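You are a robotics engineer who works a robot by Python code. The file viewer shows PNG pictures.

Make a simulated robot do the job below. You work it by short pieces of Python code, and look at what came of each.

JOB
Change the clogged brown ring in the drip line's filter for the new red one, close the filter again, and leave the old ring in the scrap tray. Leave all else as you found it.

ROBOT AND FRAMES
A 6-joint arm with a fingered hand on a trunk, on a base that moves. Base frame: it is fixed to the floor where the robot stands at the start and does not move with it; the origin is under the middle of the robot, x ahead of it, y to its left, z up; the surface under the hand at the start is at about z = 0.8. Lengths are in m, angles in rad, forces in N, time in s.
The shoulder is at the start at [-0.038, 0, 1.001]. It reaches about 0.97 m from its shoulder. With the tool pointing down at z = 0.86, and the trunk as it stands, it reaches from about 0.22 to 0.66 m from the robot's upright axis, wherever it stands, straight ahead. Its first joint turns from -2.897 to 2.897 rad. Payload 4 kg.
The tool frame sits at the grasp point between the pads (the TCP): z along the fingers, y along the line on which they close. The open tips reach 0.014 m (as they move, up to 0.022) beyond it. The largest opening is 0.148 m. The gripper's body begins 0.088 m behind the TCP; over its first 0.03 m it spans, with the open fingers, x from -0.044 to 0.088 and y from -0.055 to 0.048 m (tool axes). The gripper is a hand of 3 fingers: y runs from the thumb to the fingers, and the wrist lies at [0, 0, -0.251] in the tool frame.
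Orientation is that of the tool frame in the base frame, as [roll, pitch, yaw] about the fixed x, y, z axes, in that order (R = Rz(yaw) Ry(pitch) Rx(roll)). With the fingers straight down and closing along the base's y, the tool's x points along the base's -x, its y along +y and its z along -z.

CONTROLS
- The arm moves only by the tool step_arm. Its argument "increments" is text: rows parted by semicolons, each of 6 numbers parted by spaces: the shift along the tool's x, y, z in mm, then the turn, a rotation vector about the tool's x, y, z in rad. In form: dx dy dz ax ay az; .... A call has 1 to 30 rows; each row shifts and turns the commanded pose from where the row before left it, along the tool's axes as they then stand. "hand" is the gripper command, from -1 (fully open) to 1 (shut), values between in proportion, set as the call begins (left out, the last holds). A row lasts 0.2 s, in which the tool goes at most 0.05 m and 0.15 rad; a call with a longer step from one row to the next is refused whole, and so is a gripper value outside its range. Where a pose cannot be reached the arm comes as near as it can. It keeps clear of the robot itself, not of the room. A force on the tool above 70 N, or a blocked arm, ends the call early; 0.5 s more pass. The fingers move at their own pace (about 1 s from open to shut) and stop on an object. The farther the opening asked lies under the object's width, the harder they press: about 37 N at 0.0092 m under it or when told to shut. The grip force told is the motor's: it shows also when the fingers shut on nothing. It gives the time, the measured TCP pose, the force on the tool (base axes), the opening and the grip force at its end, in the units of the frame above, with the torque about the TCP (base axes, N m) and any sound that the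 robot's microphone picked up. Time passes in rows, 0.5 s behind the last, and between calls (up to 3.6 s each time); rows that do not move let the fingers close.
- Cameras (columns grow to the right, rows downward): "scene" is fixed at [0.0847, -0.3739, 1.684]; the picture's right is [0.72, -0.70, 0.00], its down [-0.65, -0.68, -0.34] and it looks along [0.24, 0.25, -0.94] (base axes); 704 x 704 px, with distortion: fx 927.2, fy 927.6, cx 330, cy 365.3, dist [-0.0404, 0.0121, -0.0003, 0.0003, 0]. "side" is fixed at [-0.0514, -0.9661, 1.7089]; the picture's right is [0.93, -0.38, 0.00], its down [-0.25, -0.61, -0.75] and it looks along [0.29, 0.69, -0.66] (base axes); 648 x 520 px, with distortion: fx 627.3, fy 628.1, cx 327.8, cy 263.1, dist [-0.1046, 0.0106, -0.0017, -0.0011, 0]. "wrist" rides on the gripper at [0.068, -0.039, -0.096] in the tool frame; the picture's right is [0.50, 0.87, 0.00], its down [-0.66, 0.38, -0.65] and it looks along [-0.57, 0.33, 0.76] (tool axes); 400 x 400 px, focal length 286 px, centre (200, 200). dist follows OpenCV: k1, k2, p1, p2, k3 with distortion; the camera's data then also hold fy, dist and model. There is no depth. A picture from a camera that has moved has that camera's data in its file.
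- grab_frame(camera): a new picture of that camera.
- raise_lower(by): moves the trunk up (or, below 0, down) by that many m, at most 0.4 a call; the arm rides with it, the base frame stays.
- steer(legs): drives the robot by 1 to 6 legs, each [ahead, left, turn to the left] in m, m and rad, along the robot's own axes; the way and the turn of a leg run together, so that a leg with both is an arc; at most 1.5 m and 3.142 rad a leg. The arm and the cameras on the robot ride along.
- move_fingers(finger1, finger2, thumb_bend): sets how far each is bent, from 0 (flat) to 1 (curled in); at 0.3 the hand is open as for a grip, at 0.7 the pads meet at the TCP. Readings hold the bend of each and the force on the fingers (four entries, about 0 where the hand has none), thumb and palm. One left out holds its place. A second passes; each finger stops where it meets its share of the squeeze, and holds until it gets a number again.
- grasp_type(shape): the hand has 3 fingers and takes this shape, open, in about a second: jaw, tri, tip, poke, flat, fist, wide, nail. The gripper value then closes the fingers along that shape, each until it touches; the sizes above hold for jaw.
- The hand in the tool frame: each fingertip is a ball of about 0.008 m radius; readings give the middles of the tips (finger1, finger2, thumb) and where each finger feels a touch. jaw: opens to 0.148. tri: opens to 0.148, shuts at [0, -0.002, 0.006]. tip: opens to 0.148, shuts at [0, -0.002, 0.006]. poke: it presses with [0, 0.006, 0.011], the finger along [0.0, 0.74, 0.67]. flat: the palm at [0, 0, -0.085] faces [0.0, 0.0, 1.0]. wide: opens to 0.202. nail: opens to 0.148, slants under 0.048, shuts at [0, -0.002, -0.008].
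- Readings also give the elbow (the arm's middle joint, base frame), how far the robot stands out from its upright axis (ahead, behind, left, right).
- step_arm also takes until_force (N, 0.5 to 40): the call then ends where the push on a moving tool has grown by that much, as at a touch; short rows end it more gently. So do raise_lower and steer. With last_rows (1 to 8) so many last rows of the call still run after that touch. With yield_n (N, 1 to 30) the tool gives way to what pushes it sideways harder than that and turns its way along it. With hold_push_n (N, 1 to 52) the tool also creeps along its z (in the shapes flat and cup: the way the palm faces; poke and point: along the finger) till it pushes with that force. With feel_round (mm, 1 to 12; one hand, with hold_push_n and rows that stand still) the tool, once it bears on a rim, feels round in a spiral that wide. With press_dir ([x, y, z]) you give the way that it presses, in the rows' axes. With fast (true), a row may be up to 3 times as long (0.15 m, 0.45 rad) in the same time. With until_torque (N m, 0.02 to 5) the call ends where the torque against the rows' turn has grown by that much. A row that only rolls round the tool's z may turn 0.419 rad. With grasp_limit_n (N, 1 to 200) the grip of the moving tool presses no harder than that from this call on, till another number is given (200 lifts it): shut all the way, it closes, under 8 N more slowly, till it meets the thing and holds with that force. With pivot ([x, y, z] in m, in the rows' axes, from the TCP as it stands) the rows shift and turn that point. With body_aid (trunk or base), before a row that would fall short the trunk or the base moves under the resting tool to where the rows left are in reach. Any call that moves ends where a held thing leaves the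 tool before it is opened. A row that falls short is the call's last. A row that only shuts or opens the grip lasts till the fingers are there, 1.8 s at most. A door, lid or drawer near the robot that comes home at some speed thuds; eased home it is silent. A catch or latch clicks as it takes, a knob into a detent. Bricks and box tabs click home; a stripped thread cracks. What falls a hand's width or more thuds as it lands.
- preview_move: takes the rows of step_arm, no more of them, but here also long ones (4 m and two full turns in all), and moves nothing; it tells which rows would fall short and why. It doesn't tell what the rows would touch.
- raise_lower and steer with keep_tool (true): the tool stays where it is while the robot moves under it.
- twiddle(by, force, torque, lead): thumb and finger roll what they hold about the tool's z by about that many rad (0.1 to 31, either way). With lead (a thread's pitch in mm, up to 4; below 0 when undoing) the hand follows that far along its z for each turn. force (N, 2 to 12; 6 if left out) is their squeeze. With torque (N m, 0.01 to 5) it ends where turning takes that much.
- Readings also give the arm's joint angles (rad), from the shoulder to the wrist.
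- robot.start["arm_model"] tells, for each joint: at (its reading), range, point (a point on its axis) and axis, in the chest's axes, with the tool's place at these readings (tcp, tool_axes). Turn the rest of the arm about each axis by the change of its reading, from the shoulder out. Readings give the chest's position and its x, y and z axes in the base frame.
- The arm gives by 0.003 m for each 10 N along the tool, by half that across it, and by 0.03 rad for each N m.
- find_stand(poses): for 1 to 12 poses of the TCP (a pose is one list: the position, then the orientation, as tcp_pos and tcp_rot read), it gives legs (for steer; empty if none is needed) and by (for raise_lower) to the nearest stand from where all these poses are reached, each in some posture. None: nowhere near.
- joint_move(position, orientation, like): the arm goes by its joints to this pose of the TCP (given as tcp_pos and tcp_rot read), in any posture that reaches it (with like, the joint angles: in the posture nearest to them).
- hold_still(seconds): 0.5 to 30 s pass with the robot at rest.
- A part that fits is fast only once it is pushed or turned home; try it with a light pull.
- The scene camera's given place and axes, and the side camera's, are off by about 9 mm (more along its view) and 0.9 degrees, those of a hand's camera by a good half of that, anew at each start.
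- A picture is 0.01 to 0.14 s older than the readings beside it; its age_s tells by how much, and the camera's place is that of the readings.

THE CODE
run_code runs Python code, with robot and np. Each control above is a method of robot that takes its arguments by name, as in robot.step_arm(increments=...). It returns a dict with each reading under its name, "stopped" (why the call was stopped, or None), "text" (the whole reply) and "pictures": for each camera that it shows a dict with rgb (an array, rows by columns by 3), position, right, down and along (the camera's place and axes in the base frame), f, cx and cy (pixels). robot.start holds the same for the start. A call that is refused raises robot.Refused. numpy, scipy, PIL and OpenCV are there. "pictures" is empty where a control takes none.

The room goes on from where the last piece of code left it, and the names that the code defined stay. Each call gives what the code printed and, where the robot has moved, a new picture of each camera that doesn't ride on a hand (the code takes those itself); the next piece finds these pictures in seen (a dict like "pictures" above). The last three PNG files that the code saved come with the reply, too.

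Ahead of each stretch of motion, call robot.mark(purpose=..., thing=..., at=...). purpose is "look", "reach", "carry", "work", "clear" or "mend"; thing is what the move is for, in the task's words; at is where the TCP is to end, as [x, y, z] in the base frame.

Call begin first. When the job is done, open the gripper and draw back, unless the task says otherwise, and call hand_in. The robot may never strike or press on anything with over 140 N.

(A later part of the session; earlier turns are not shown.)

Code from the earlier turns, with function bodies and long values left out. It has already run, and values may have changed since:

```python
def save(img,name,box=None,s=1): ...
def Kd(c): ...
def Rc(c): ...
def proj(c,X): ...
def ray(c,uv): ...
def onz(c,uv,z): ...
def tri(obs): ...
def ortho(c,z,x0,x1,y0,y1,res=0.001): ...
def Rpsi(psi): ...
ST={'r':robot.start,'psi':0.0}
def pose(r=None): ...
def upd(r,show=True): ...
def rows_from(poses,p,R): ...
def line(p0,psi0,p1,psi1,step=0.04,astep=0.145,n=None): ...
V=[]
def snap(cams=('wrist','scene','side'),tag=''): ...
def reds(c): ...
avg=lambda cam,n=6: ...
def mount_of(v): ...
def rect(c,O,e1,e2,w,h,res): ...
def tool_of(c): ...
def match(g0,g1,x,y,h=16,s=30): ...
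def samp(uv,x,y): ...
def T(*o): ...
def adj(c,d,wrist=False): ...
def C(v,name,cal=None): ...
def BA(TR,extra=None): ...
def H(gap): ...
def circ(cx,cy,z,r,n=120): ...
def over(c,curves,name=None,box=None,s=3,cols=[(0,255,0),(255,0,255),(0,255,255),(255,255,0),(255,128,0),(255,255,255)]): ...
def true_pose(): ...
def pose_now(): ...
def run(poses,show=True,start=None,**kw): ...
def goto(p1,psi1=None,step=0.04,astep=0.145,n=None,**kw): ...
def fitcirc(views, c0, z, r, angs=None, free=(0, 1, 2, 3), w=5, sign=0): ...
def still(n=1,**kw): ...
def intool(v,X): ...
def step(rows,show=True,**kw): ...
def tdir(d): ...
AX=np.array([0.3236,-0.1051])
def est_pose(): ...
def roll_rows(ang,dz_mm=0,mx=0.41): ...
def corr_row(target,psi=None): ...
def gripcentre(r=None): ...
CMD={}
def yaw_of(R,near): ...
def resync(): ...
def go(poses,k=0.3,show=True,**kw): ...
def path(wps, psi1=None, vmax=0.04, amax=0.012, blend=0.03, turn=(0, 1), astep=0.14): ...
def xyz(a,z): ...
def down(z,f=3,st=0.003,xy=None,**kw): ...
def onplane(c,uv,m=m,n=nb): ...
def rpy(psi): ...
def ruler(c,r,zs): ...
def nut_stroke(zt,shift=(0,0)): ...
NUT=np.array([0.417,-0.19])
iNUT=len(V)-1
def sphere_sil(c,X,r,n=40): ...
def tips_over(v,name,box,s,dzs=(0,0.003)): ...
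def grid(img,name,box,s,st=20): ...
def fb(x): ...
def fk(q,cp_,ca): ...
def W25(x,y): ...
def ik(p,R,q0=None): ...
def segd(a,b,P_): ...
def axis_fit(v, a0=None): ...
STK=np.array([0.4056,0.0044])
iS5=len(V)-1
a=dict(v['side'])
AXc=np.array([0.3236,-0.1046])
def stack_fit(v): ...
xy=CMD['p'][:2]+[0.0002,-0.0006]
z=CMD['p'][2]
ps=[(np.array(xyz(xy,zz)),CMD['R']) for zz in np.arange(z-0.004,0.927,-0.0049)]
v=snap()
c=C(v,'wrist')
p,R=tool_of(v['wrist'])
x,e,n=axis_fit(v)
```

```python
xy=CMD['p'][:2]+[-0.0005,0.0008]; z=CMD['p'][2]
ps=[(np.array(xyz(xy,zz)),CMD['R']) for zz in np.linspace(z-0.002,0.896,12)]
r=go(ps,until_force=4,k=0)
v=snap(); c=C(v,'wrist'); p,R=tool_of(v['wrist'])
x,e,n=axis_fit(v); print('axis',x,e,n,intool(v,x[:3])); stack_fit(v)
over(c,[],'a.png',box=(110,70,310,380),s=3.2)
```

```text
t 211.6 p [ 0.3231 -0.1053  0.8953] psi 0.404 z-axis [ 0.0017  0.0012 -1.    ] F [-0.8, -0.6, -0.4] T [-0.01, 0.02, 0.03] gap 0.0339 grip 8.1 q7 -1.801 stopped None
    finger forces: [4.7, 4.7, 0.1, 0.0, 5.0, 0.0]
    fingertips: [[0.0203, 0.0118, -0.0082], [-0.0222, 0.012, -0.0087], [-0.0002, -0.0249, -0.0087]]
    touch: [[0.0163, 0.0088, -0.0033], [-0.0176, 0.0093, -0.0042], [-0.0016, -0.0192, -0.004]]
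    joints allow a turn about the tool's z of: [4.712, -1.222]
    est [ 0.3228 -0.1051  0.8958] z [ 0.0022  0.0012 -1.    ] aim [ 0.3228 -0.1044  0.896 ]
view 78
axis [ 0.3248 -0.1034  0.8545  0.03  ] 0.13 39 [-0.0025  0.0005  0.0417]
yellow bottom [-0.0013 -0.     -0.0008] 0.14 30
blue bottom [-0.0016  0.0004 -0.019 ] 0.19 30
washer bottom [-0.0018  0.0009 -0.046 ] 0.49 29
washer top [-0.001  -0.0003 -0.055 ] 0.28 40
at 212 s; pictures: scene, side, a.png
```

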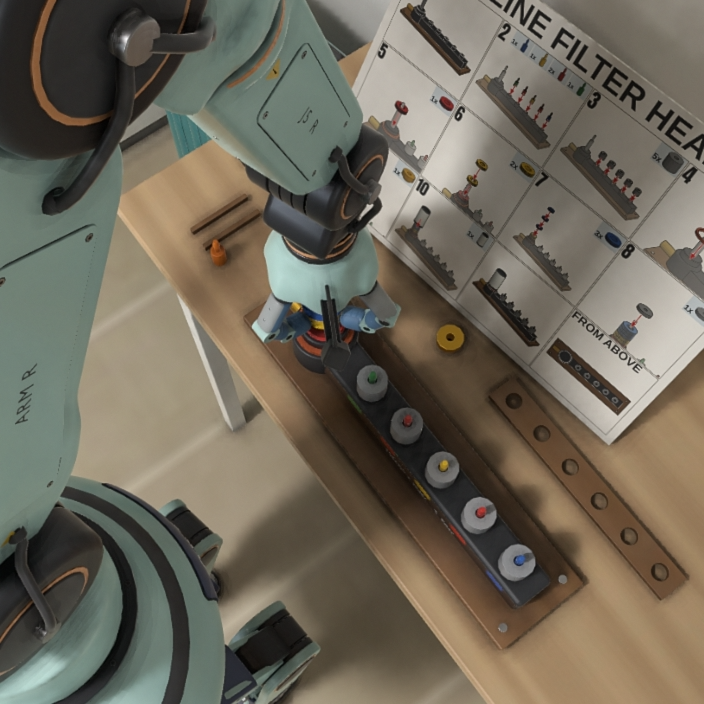

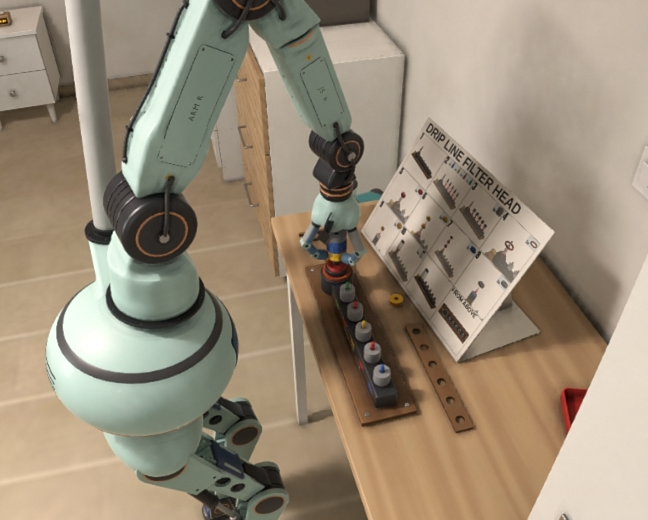

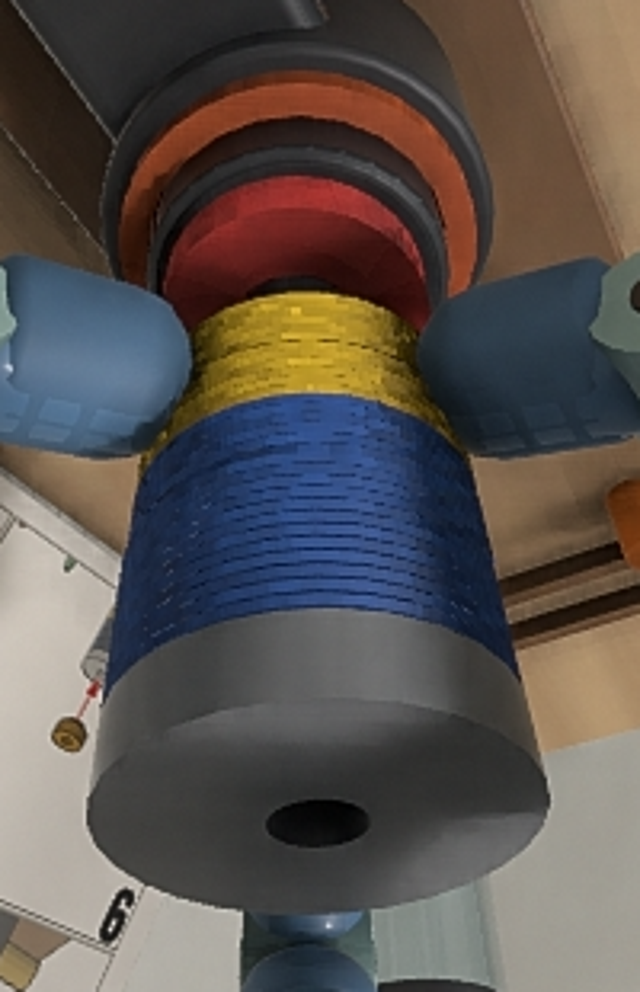

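```python
xy=CMD['p'][:2]+[0.0004,0.0]; z=CMD['p'][2]
ps=[(np.array(xyz(xy,zz)),CMD['R']) for zz in np.linspace(z-0.002,0.870,13)]
r=go(ps,until_force=4,k=0)
v=snap(); over(v['wrist'],[],'a.png',box=(110,70,310,400),s=3.1)
a=dict(v['side']); a['rgb']=avg('side',10); over(a,[],'b.png',box=(295,215,375,305),s=10)
```

```text
t 214.4 p [ 0.3232 -0.1048  0.8749] psi 0.404 z-axis [ 0.0017  0.0012 -1.    ] F [0.0, 0.5, -0.8] T [0.03, -0.01, -0.01] gap 0.0334 grip 7.9 q7 -1.789 stopped stopped in row 12: the force on the tool changed by as much as was asked; the commanded pose now lies on the row's line, as far along as the tool got
    finger forces: [4.5, 4.3, 0.1, 0.0, 4.3, 0.0]
    fingertips: [[0.0207, 0.0112, -0.0088], [-0.021, 0.0123, -0.0093], [0.0001, -0.0249, -0.0078]]
    touch: [[0.0155, 0.01, -0.0014], [-0.0179, 0.0089, -0.0016], [0.0009, -0.0209, -0.0018]]
    joints allow a turn about the tool's z of: [4.712, -1.222]
    stopped in row 12: the force on the tool changed by as much as was asked; the commanded pose now lies on the row's line, as far along as the tool got
    est [ 0.3231 -0.1039  0.8755] z [ 0.0021  0.0009 -1.    ] aim [ 0.3232 -0.1044  0.87  ]
view 79
at 214 s; pictures: scene, side, a.png, b.png
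```

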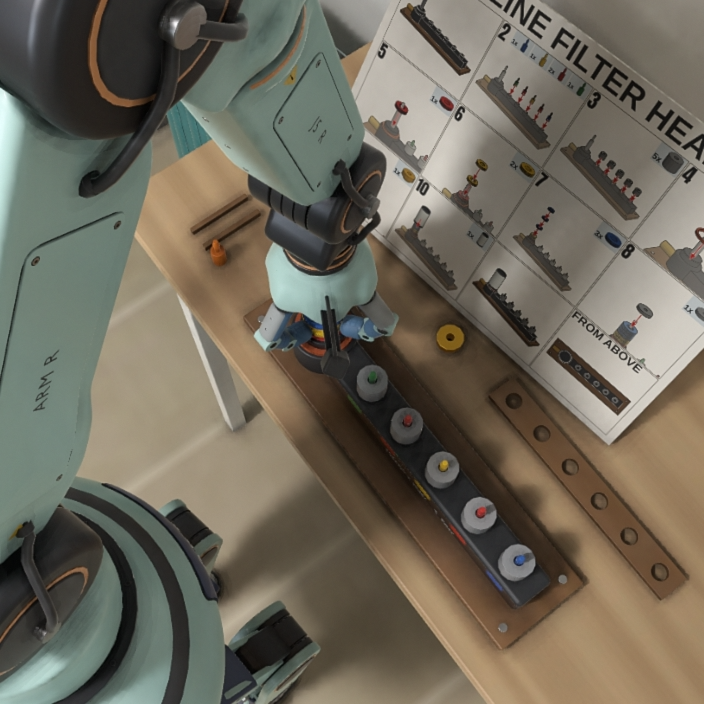

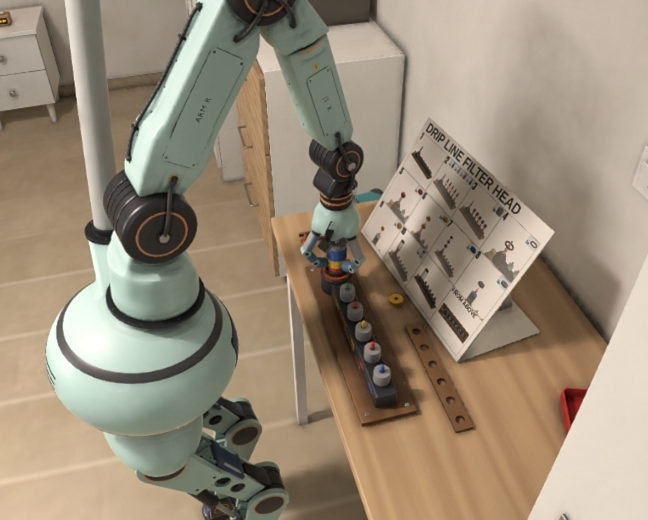

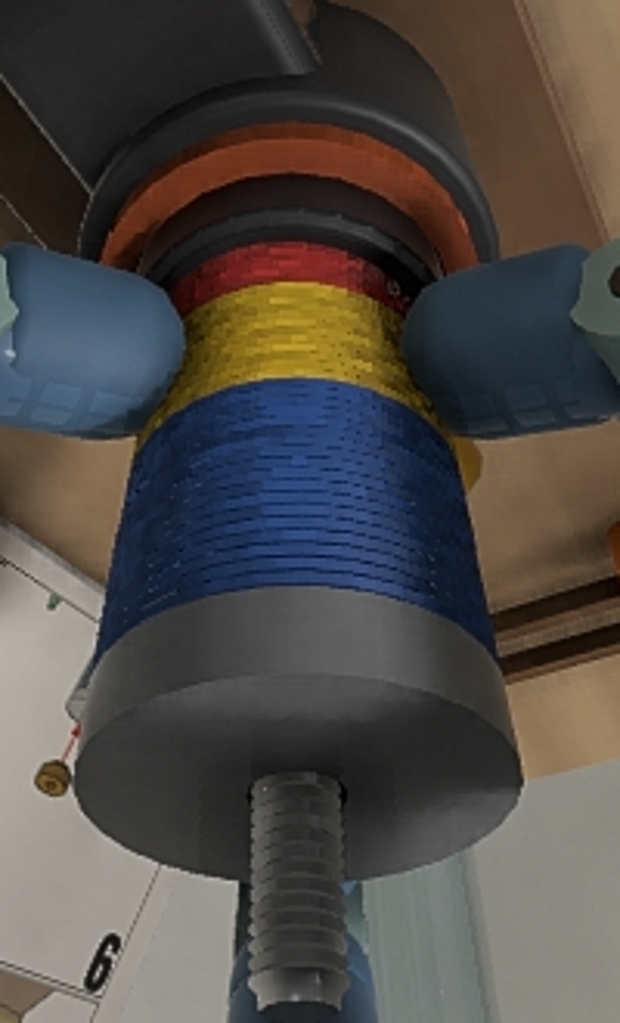

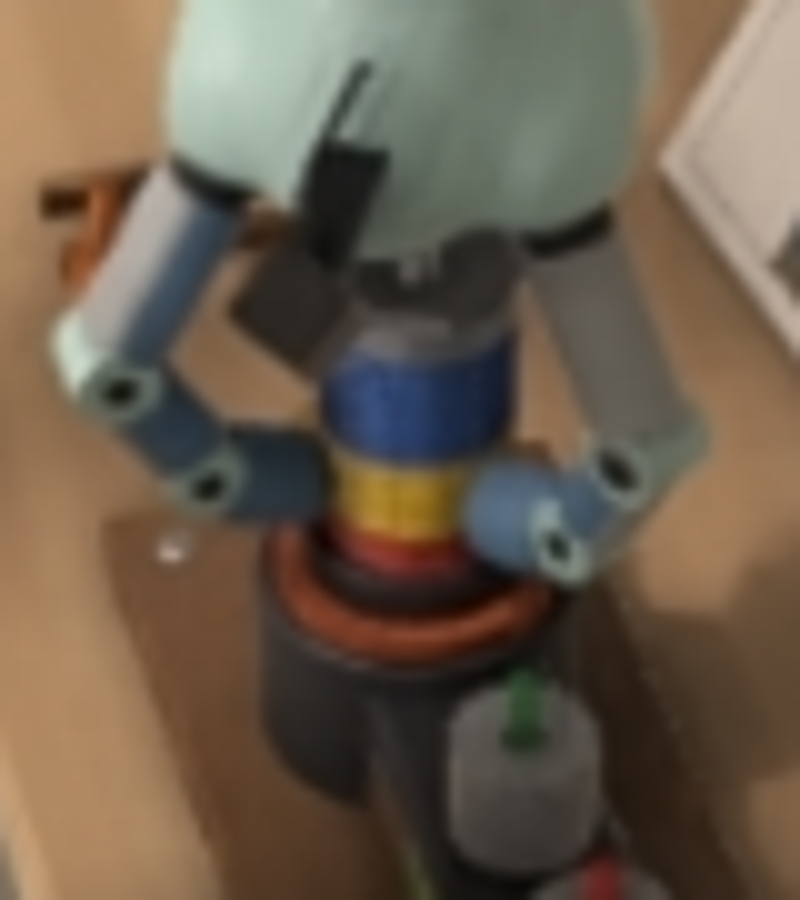

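```python
CMD['p'][:2]=(CMD['p'][:2]+np.array([0.3232,-0.1044]))/2
robot.mark(purpose='clear',thing='washer with the blue and yellow rings',at=xyz(AX,0.98))
step([[0]*6]*2,hand=H(0.048),show=False)
go(path([xyz(AXc,0.98)],vmax=0.025,amax=0.008),show=False)
v=snap(); over(v['wrist'],[],'a.png',box=(120,20,290,220),s=4.5); iST7=len(V)-1
c=C(v,'wrist'); print('washer top',fitcirc([c],AX,0.930,0.02,free=(0,1,2),angs=np.linspace(-1.7,1.7,40),w=4),'before',fitcirc([C(V[44],'wrist')],AX,0.930,0.02,free=(0,1,2),angs=np.linspace(-1.7,1.7,40),w=4))
c=C(V[iNUT],'wrist'); x,e,n=fitcirc([c],NUT,0.814,0.0138,free=(0,1,3),angs=np.linspace(-1.7,1.7,40),w=5); print('nut',x,e,n); NUT=x[:2]
robot.mark(purpose='reach',thing='nut',at=xyz(NUT,0.8163))
upd(robot.grasp_type(shape='jaw'),show=False)
go(path([xyz(NUT-[0.006,0],0.975),xyz(NUT,0.85)],psi1=0.52,blend=0.03,vmax=0.025,amax=0.008),hand=H(0.039))
v=snap(); over(v['wrist'],[],'b.png',box=(100,60,310,270),s=4)
c=C(v,'wrist'); x,e,n=fitcirc([c],NUT,0.814,0.0138,free=(0,1,3),angs=np.linspace(-1.7,1.7,40),w=5); print('nut',x,e,n,intool(v,x[:3]))
```

```text
view 80
washer top (array([ 0.3229, -0.1041,  0.9296,  0.02  ]), np.float64(0.14), 40) before (array([ 0.3224, -0.1047,  0.9295,  0.02  ]), np.float64(0.15), 40)
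nut [ 0.4182 -0.1888  0.814   0.0139] 0.22 39
t 221.0 p [ 0.4171 -0.1897  0.8504] psi 0.519 z-axis [-0.0038 -0.0015 -1.    ] F [0.5, 0.1, -0.1] T [-0.01, -0.02, -0.01] gap 0.039 grip 0.0 q7 -2.204 stopped None
    finger forces: [0.0, 0.1, 0.0, 0.1, 0.0, 0.1]
    fingertips: [[0.0231, 0.0136, 0.0056], [-0.0244, 0.0129, 0.0058], [0.0005, -0.0279, 0.0062]]
    joints allow a turn about the tool's z of: [5.236, -0.698]
    est [ 0.4169 -0.1898  0.8507] z [-0.0035 -0.0016 -1.    ] aim [ 0.4182 -0.1888  0.85  ]
view 81
nut [ 0.4174 -0.1898  0.814   0.0138] 0.23 40 [-0.0009 -0.0004  0.037 ]
at 221 s; pictures: scene, side, a.png, b.png
```

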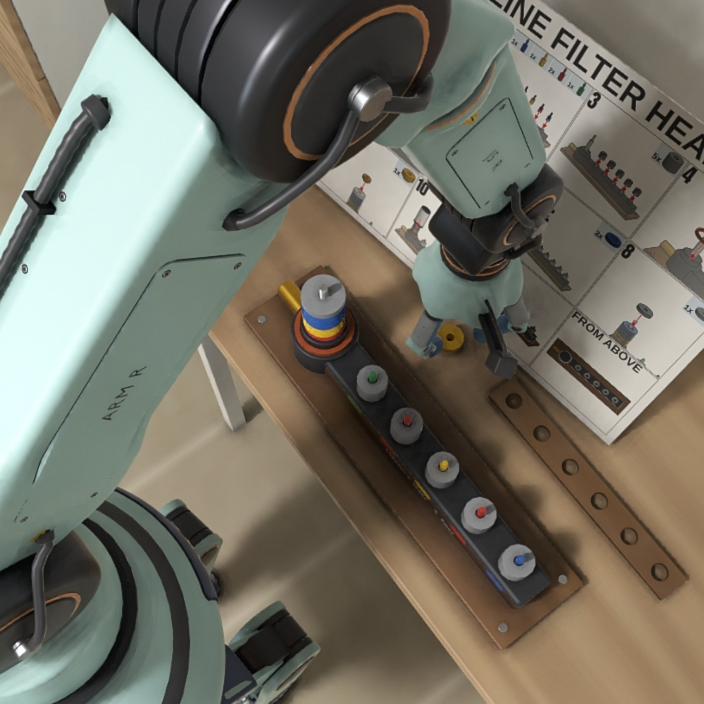

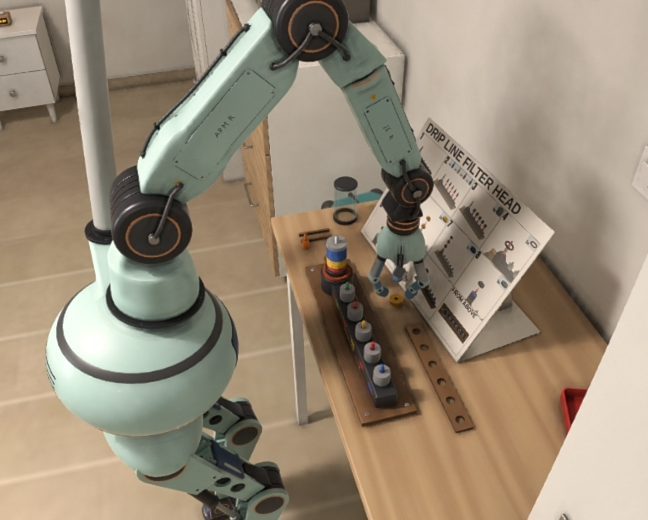

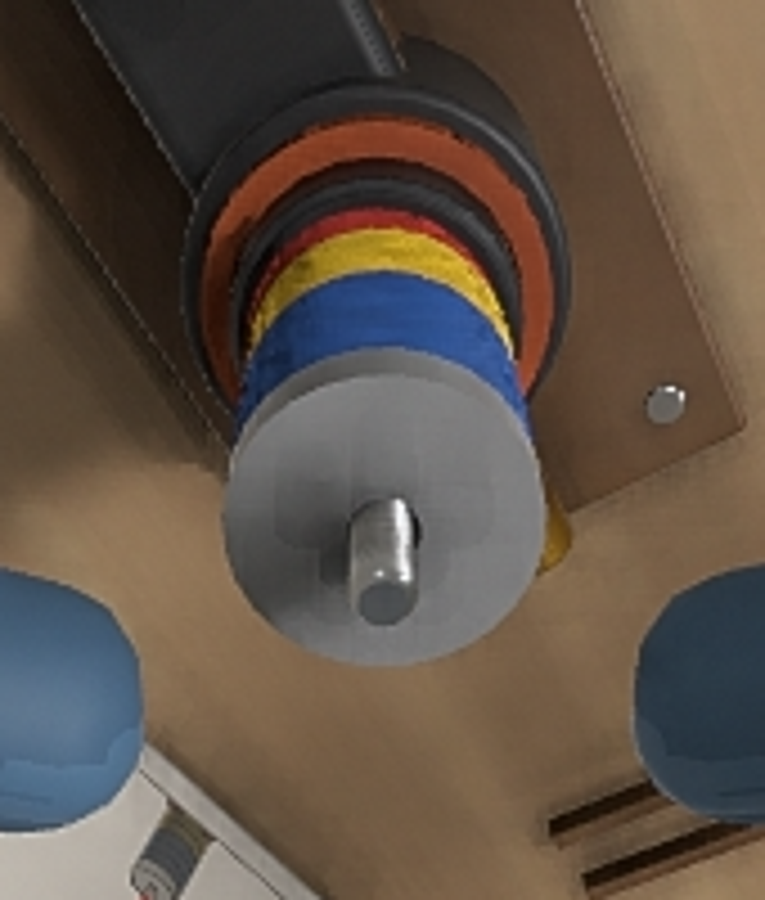

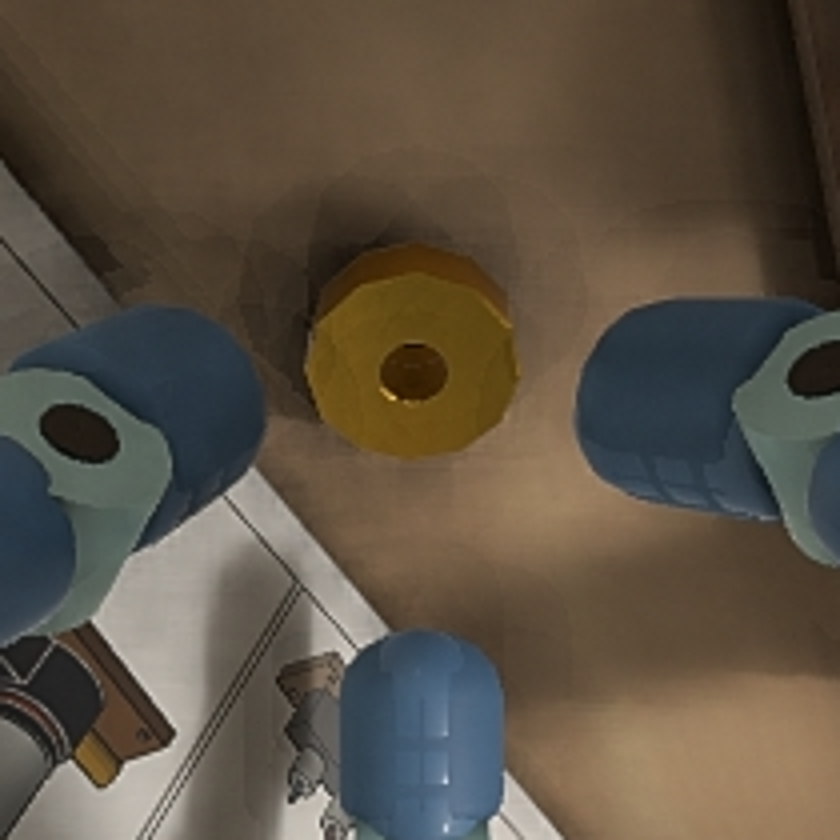

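```python
NUT=np.array([0.4179,-0.1894])
go(path([xyz(NUT,0.824)],vmax=0.015,amax=0.006),show=False)
r=down(0.8165,2.5,st=0.0025,xy=NUT)
robot.mark(purpose='carry',thing='nut',at=xyz(AX,0.952))
still(1,hand=1,grasp_limit_n=13); print(gripcentre())
go(path([xyz(NUT-[0.004,0],0.99),xyz(AXc,0.99),xyz(AXc,0.973)],psi1=1.40,blend=[0.05,0.012],vmax=0.035,amax=0.009,turn=(0.25,0.95)))
v=snap(); c=C(v,'wrist'); p,R=tool_of(v['wrist'])
x,e,n=fitcirc([c],p[:2],p[2]-0.002,0.0138,free=(0,1,2),angs=np.r_[np.linspace(0.5,1.7,15),np.linspace(-1.7,-0.5,15)],w=5); print('nut',e,n,intool(v,x[:3]))
x2,e,n=fitcirc([c],AX,0.9296,0.02,free=(0,1),angs=np.pi+np.linspace(-1.5,1.5,40),w=3); print('washer',x2,e,n,intool(v,x2[:3]))
x3,e,n=axis_fit(v); print('axis',x3,e,n,intool(v,x3[:3]))
save(np.hstack([over(c,[np.array([p+R@[0,0,z] for z in np.arange(-0.004,0.05,0.003)])],box=(140,70,270,240),s=5.5),over(V[40]['wrist'],[],box=(140,70,270,240),s=5.5)]),'a.png')
```

```text
t 223.5 p [ 0.4187 -0.1894  0.8171] psi 0.516 z-axis [ 0.0018  0.0029 -1.    ] F [-0.4, -0.2, -0.6] T [0.02, 0.03, -0.03] gap 0.039 grip 0.1 q7 -2.232 stopped None
    finger forces: [0.0, 0.0, 0.0, 0.0, 0.0, 0.0]
    fingertips: [[0.0231, 0.0136, 0.0056], [-0.0244, 0.0129, 0.0058], [0.0005, -0.0279, 0.0062]]
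    joints allow a turn about the tool's z of: [5.236, -0.698]
    est [ 0.418  -0.1888  0.817 ] z [ 0.0025  0.0039 -1.    ] aim [ 0.4179 -0.1894  0.8165]
t 224.9 p [ 0.4186 -0.1894  0.817 ] psi 0.516 z-axis [ 0.0018  0.0029 -1.    ] F [0.4, 0.0, -0.5] T [0.04, -0.05, -0.01] gap 0.024 grip 12.8 q7 -2.232 stopped None
    mean force: [-0.1, 0.22, 0.52]
    finger forces: [11.9, 11.5, 0.1, 0.0, 11.9, 0.1]
    fingertips: [[0.0152, 0.008, 0.0048], [-0.0152, 0.0093, 0.0046], [0.0006, -0.0201, 0.0046]]
    touch: [[0.0115, 0.0069, 0.0044], [-0.0097, 0.0061, 0.0049], [-0.0007, -0.0145, 0.0056]]
    joints allow a turn about the tool's z of: [5.236, -0.698]
    true [ 0.4172 -0.1882  0.8169] z [ 0.0031  0.0049 -1.    ]
(array([-0.0004, -0.0017]), np.float64(0.0183588))
t 227.8 p [ 0.3228 -0.1039  0.9726] psi 1.405 z-axis [-0.0012  0.0022 -1.    ] F [0.6, 0.4, -0.6] T [0.0, 0.01, -0.02] gap 0.0239 grip 13.3 q7 -2.817 stopped None
    finger forces: [10.5, 11.4, 0.1, 0.1, 11.8, 0.1]
    fingertips: [[0.0152, 0.008, 0.0048], [-0.0161, 0.009, 0.0043], [0.0006, -0.0201, 0.0046]]
    touch: [[0.0106, 0.0054, 0.0048], [-0.012, 0.0053, 0.0049], [-0.0014, -0.0149, 0.0049]]
    joints allow a turn about the tool's z of: [5.76, -0.175]
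    est [ 0.3224 -0.1036  0.9722] z [-0.0015  0.0011 -1.    ] aim [ 0.3236 -0.1046  0.973 ]
view 82
nut 0.34 30 [-0.0044  0.0003  0.0044]
washer [ 0.3242 -0.1068  0.9296  0.02  ] 0.3 36 [ 0.003  -0.0028  0.0421]
axis [ 0.3228 -0.1036  0.8545  0.0294] 0.22 49 [ 0.0001 -0.001   0.1172]
at 228 s; pictures: scene, side, a.png
```

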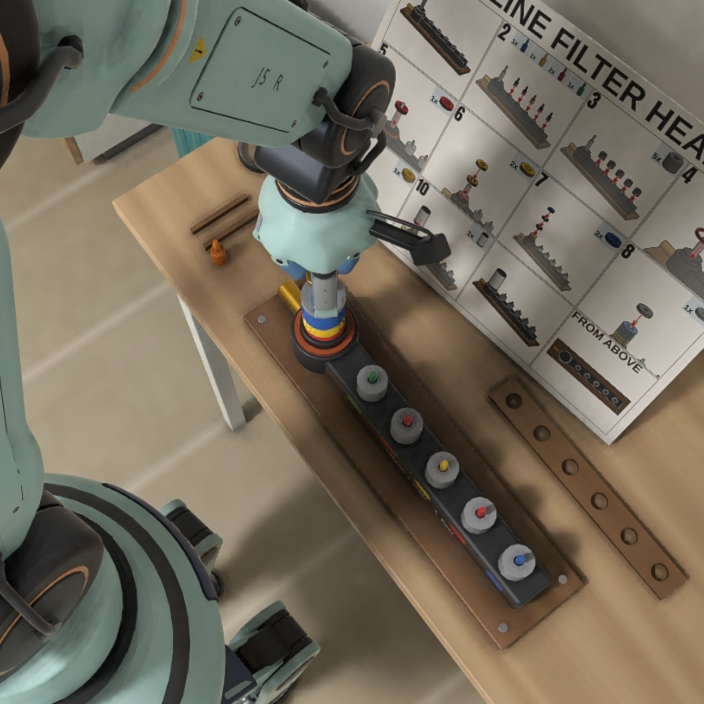

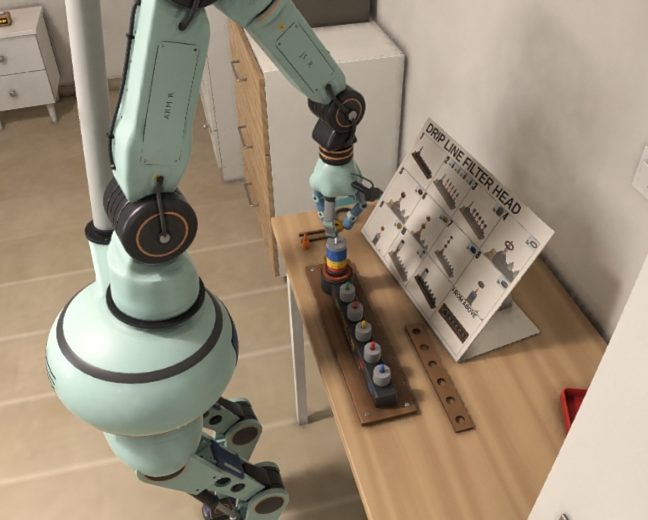

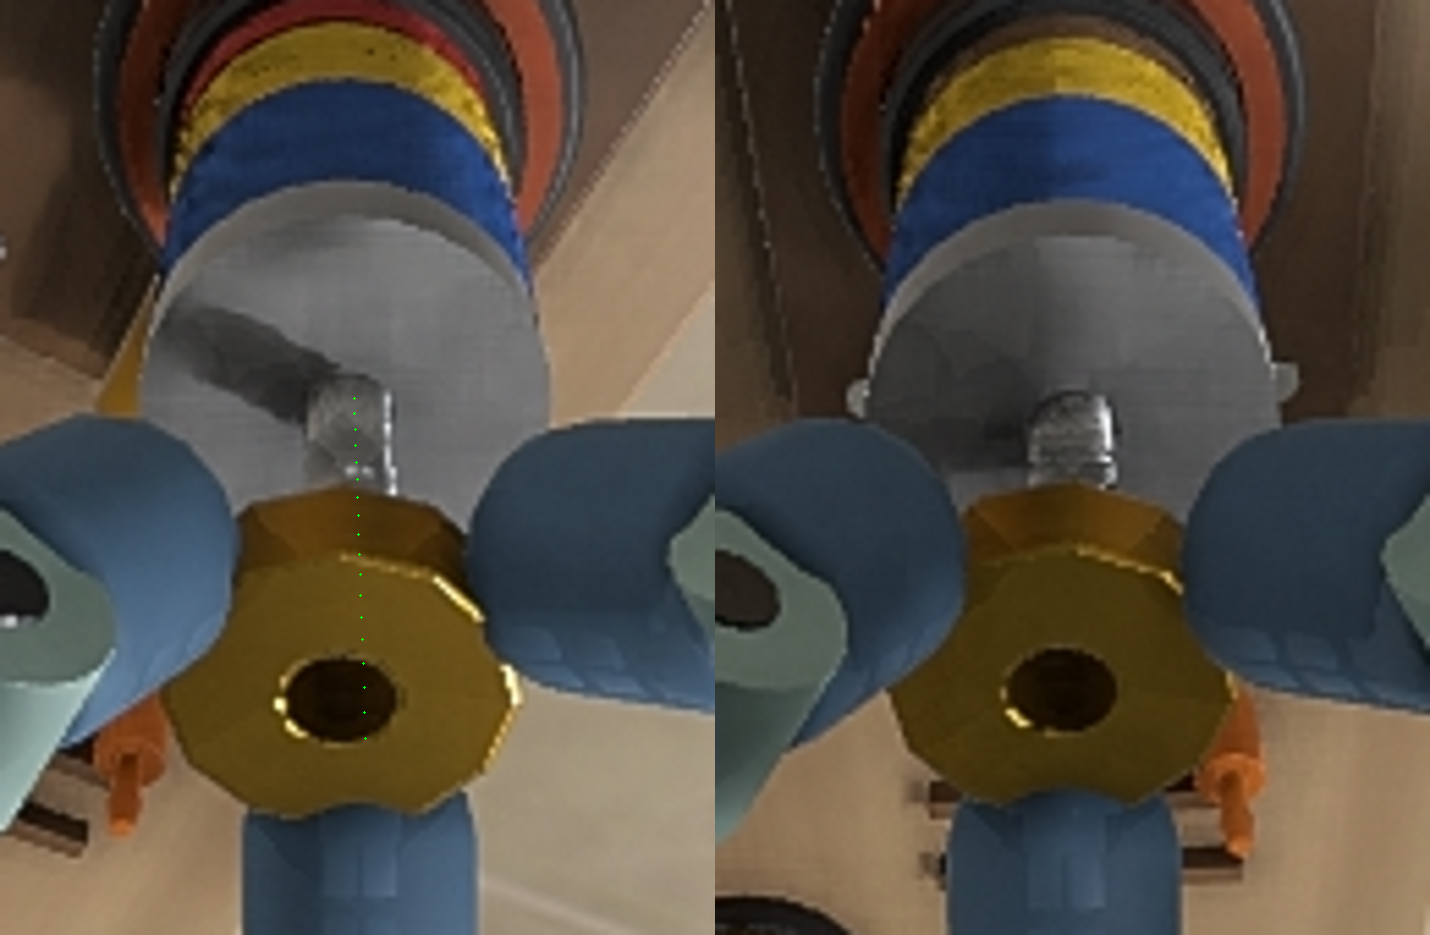

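```python
go(line(CMD['p'],CMD['psi'],[0.3221,-0.1058,0.968],1.40,n=2),k=0)
v=snap(('wrist',)); c=C(v,'wrist'); p,R=tool_of(v['wrist'])
def rl(d): return np.round([1000*(0.5*d[0]+0.866*d[1]),1000*(-0.866*d[0]+0.5*d[1])],2)
for k in (44,40,80,82,len(V)-1):
    cc=C(V[k],'wrist'); x2,e,n=fitcirc([cc],AX,0.9216,0.02,free=(0,1),angs=np.pi+np.linspace(-1.3,1.3,40),w=3.5); x3,_,_=axis_fit(V[k]); print(k,'washer',x2,e,n,rl(intool(V[k],x2[:3])),'seal',rl(intool(V[k],x3[:3])))
print('nut',rl(gripcentre()[0]))
over(c,[np.array([p+R@[0,0,z] for z in np.arange(-0.004,0.05,0.003)])],'a.png',box=(140,70,270,240),s=5.5)
```

```text
t 228.5 p [ 0.3212 -0.1064  0.9681] psi 1.403 z-axis [-0.0012  0.0022 -1.    ] F [0.3, 0.9, -0.6] T [0.02, -0.02, 0.02] gap 0.024 grip 12.6 q7 -2.824 stopped None
    finger forces: [10.3, 11.1, 0.0, 0.0, 12.0, 0.1]
    fingertips: [[0.0152, 0.0086, 0.0047], [-0.0161, 0.009, 0.0043], [0.0006, -0.0201, 0.0046]]
    touch: [[0.0112, 0.0052, 0.0061], [-0.0111, 0.0057, 0.0048], [-0.0011, -0.0149, 0.0048]]
    joints allow a turn about the tool's z of: [5.76, -0.175]
    est [ 0.3215 -0.1061  0.9681] z [-0.002   0.0019 -1.    ] aim [ 0.3221 -0.1058  0.968 ]
view 83
44 washer [ 0.3225 -0.1046  0.9216  0.02  ] 0.12 40 [-0.77 -0.23] seal [-0.57  1.24]
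40 washer [ 0.3233 -0.1039  0.9216  0.02  ] 0.21 39 [0.11 1.28] seal [0.37 2.32]
80 washer [ 0.3228 -0.1042  0.9216  0.02  ] 0.12 40 [ 0.64 -0.39] seal [0.78 0.04]
82 washer [ 0.3231 -0.1039  0.9216  0.02  ] 0.15 39 [-0.87 -0.93] seal [-0.84 -0.57]
83 washer [ 0.3229 -0.1048  0.9216  0.02  ] 0.19 39 [-1.42  0.36] seal [-1.38  0.85]
nut [-1.52 -0.23]
at 229 s; pictures: scene, side, a.png
```

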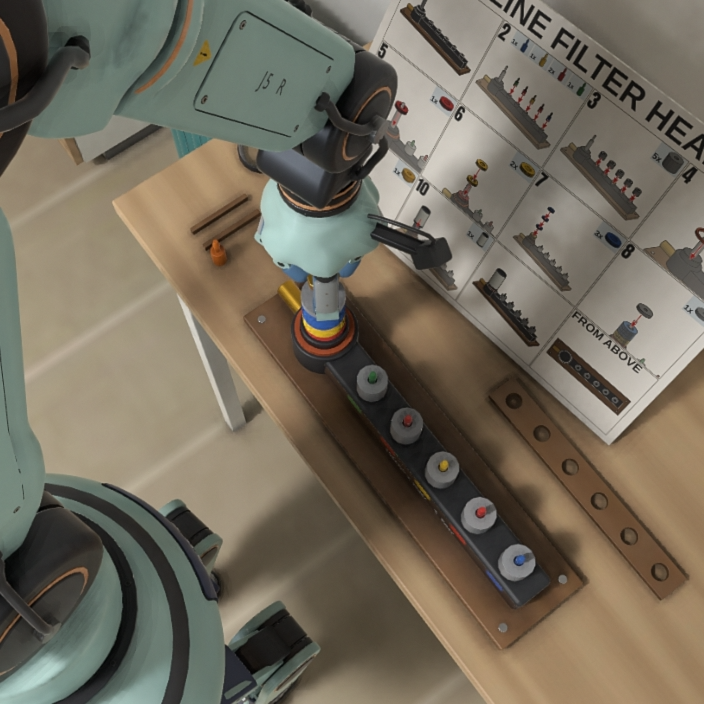

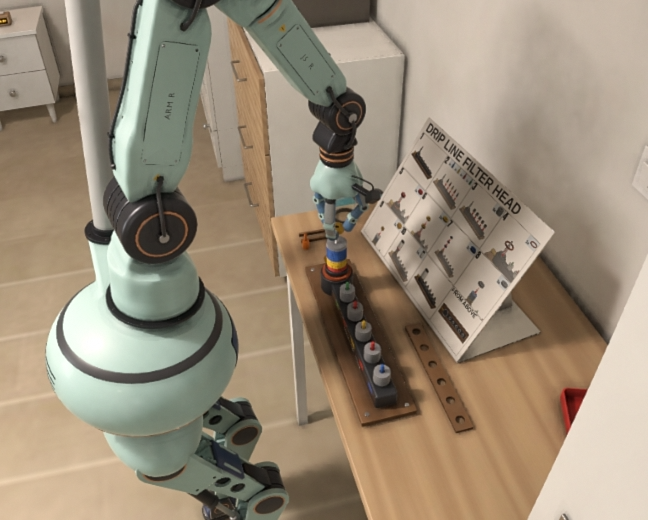

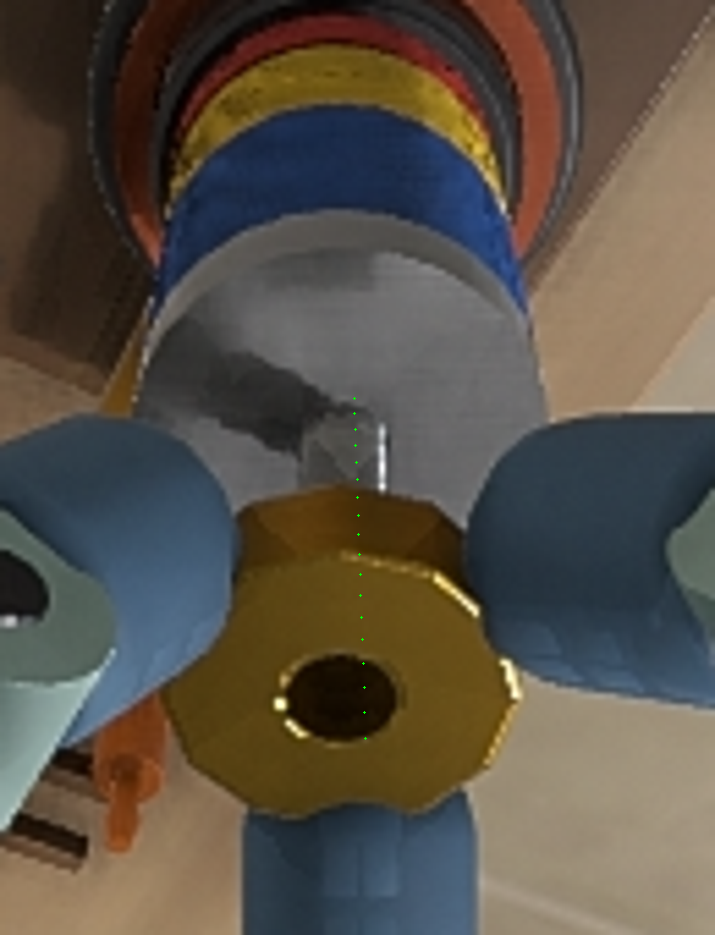

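```python
xy=CMD['p'][:2].copy()
r=down(0.946,3,st=0.002,xy=xy,k=0)
v=snap(('wrist',)); over(v['wrist'],[],'a.png',box=(140,110,270,240),s=6)
```

```text
t 231.4 p [ 0.3217 -0.1067  0.9497] psi 1.403 z-axis [-0.0012  0.0022 -1.    ] F [0.2, 1.2, -1.6] T [0.0, 0.0, -0.05] gap 0.0242 grip 12.9 q7 -2.822 stopped stopped in row 12: the force on the tool changed by as much as was asked; the commanded pose now lies on the row's line, as far along as the tool got
    finger forces: [10.5, 12.1, 0.0, 0.1, 12.4, 0.1]
    fingertips: [[0.0152, 0.0086, 0.0047], [-0.016, 0.0097, 0.0061], [0.0006, -0.0201, 0.0046]]
    touch: [[0.0111, 0.0056, 0.0062], [-0.013, 0.0049, 0.0057], [-0.0008, -0.0154, 0.0055]]
    joints allow a turn about the tool's z of: [5.76, -0.175]
    stopped in row 12: the force on the tool changed by as much as was asked; the commanded pose now lies on the row's line, as far along as the tool got
    est [ 0.3216 -0.1059  0.9501] z [-0.0008  0.0019 -1.    ] aim [ 0.3221 -0.1058  0.946 ]
view 84
at 231 s; pictures: scene, side, a.png
```

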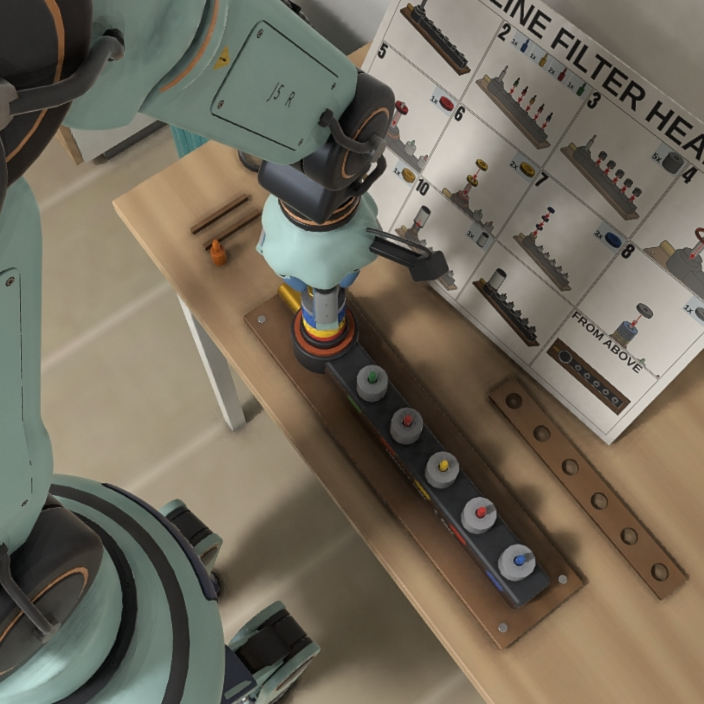

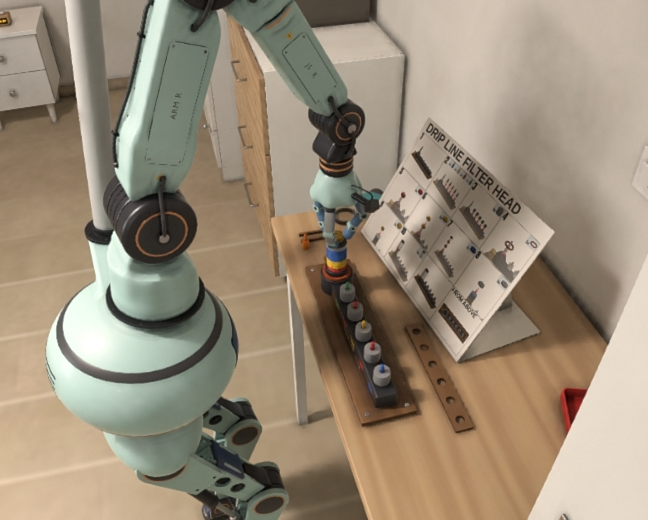

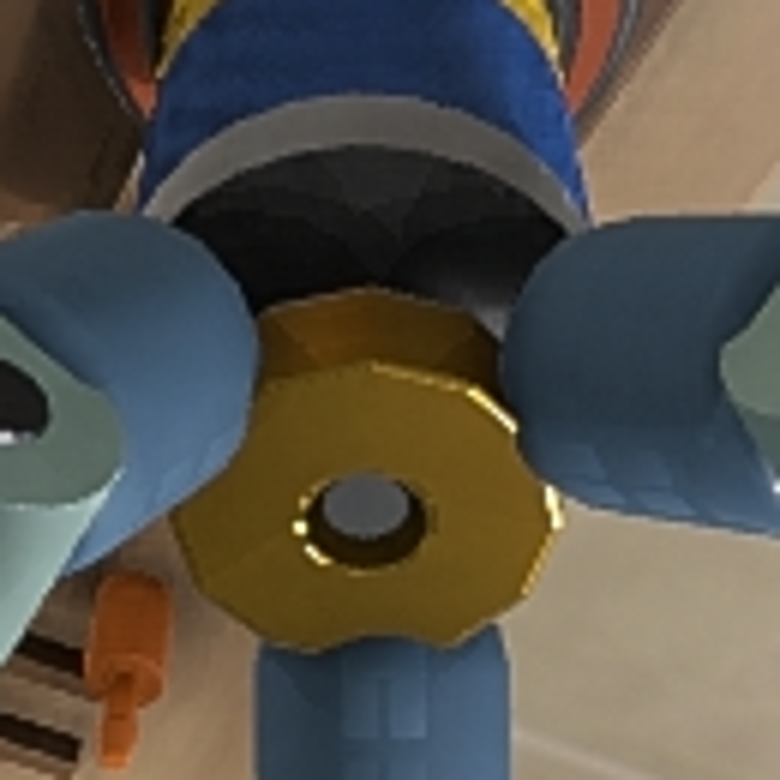

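```python
robot.mark(purpose='work',thing='nut',at=xyz(AX,0.9455))
g=gripcentre()[0]; PIV=[float(g[0])*0.5-0.0003,float(g[1])*0.5-0.0008,0]; print(PIV)
psi0=ST['psi']; z0=est_pose()[0][2]
r=step(roll_rows(-5.5,mx=0.35),pivot=PIV,hold_push_n=2.5,until_torque=0.4)
NUTIN=psi0-ST['psi']; print('turned',NUTIN,'dz',est_pose()[0][2]-z0)
v=snap(('wrist',)); over(v['wrist'],[],'a.png',box=(140,110,270,240),s=6)
```

```text
[-0.0006587549333333341, -0.0014718, 0]
t 235.1 p [ 0.3222 -0.1086  0.9481] psi -4.101 z-axis [ 0.0005  0.0003 -1.    ] F [-1.8, -0.1, 0.2] T [0.06, 0.03, 0.01] gap 0.025 grip 8.5 q7 2.686 stopped None
    finger forces: [9.7, 12.5, 0.0, 0.1, 12.2, 0.0]
    fingertips: [[0.0154, 0.0077, 0.0049], [-0.0154, 0.0078, 0.0051], [0.0006, -0.0201, 0.0046]]
    touch: [[0.011, 0.0056, 0.0045], [-0.0128, 0.0047, 0.0047], [-0.0008, -0.0147, 0.0048]]
    joints allow a turn about the tool's z of: [0.349, -5.585]
    cam-pose [ 0.3212 -0.1073  0.9489] z [-0.0008 -0.0017 -1.    ]
turned 5.503185307179586 dz -0.0015609039077479903
view 85
at 235 s; pictures: scene, side, a.png
```

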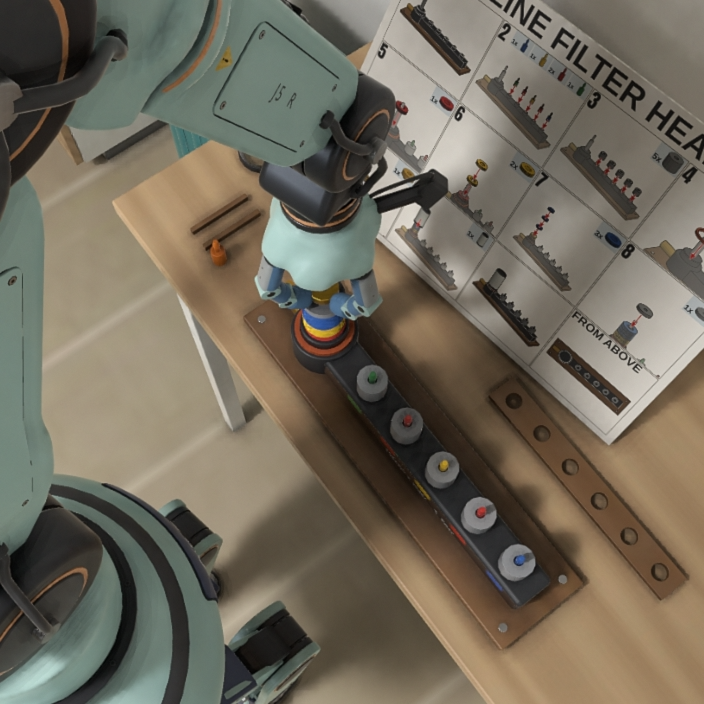

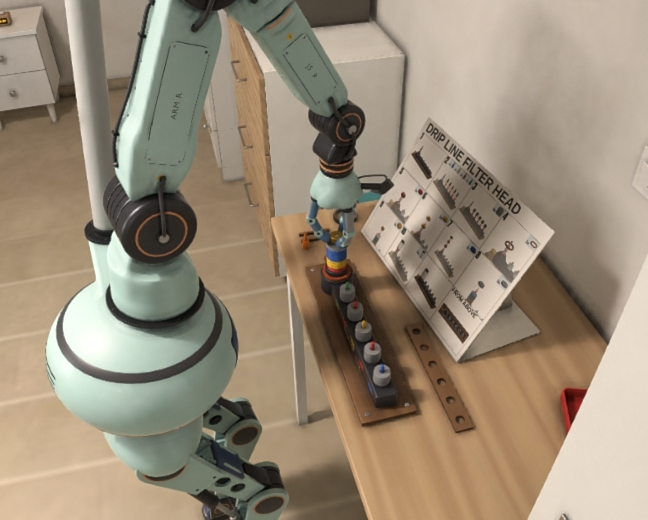

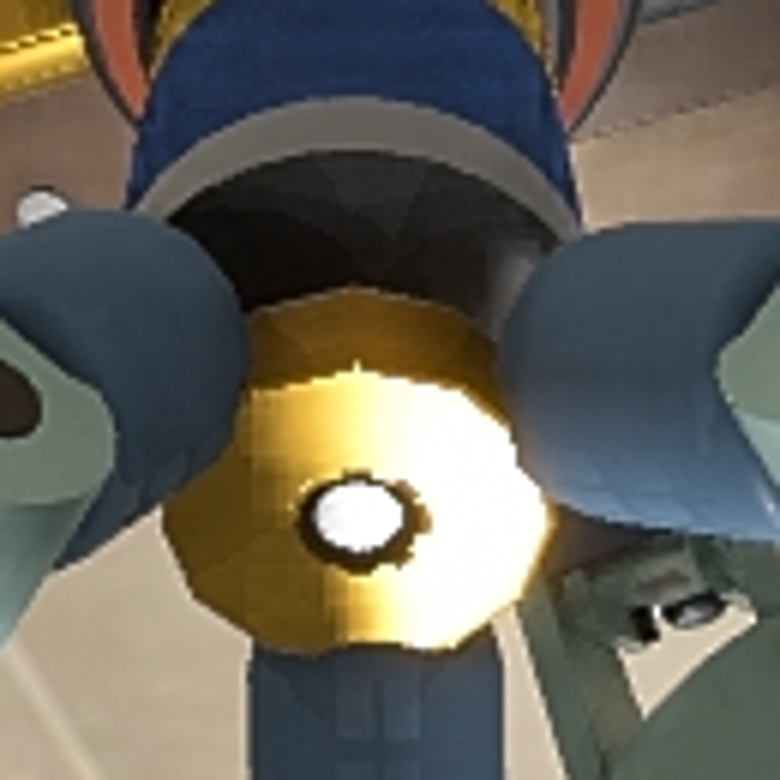

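```python
def in_stroke(thing,zt,gap,grip,tq,push,ang=5.5,shift=None,box=(140,110,270,240),s=5):
    p=est_pose()[0]; sh=(AXc-p[:2])*1000*0.8 if shift is None else shift; d=tdir([sh[0],sh[1],0])
    robot.mark(purpose='reach',thing=thing,at=xyz(AX,zt))
    step([[0]*6,[d[0],d[1],0,0,0,0]]+roll_rows(-4.1+ang-ST['psi'],dz_mm=(zt-p[2])*1000+0.4),hand=H(gap),show=False)
    print('after wind',est_pose()[0],'from',p,'psi',ST['psi'])
    robot.mark(purpose='work',thing=thing,at=xyz(AX,zt-0.0015))
    step([[0]*6],hand=1,grasp_limit_n=grip,show=False); z0=est_pose()[0][2]; g=gripcentre()[0]; print(g,ST['r']['grasp_force'],ST['r'].get('touch'))
    v=snap(('wrist',)); a=over(v['wrist'],[],box=box,s=s); psi0=ST['psi']
    r=step(roll_rows(-ang,mx=0.35),pivot=[float(g[0])*0.7,float(g[1])*0.7,0],hold_push_n=push,until_torque=tq)
    v=snap(('wrist',)); b=over(v['wrist'],[],box=box,s=s); save(np.hstack([a,b]),'a.png')
    print('turned',psi0-ST['psi'],'dz',est_pose()[0][2]-z0); return psi0-ST['psi']
NUTIN+=in_stroke('nut',0.949,0.042,15,0.35,2)
```

```text
after wind [ 0.3246 -0.1033  0.9486] from [ 0.3217 -0.108   0.9485] psi 1.406592653589793
[0.0008 0.0007] 14.4 [[0.0134, 0.0082, 0.0064], [-0.0104, 0.0059, 0.0064], [-0.0009, -0.013, 0.0061]]
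view 86
t 244.4 p [ 0.3234 -0.1051  0.947 ] psi -4.104 z-axis [ 0.0016  0.0023 -1.    ] F [-0.6, 0.4, 2.1] T [0.0, 0.0, 0.06] gap 0.022 grip 15.4 q7 2.688 stopped None
    finger forces: [14.6, 14.1, 0.0, 0.0, 13.7, 0.0]
    fingertips: [[0.0165, 0.0098, 0.0052], [-0.0151, 0.0089, 0.0059], [0.0002, -0.0171, 0.0045]]
    touch: [[0.0131, 0.0068, 0.0051], [-0.0103, 0.0053, 0.0064], [-0.0004, -0.0116, 0.0052]]
    joints allow a turn about the tool's z of: [0.349, -5.585]
    cam-pose [ 0.3227 -0.1042  0.9467] z [-0.0002  0.0034 -1.    ]
view 87
turned 5.504185307179586 dz -0.001629128976384342
at 244 s; pictures: scene, side, a.png
```

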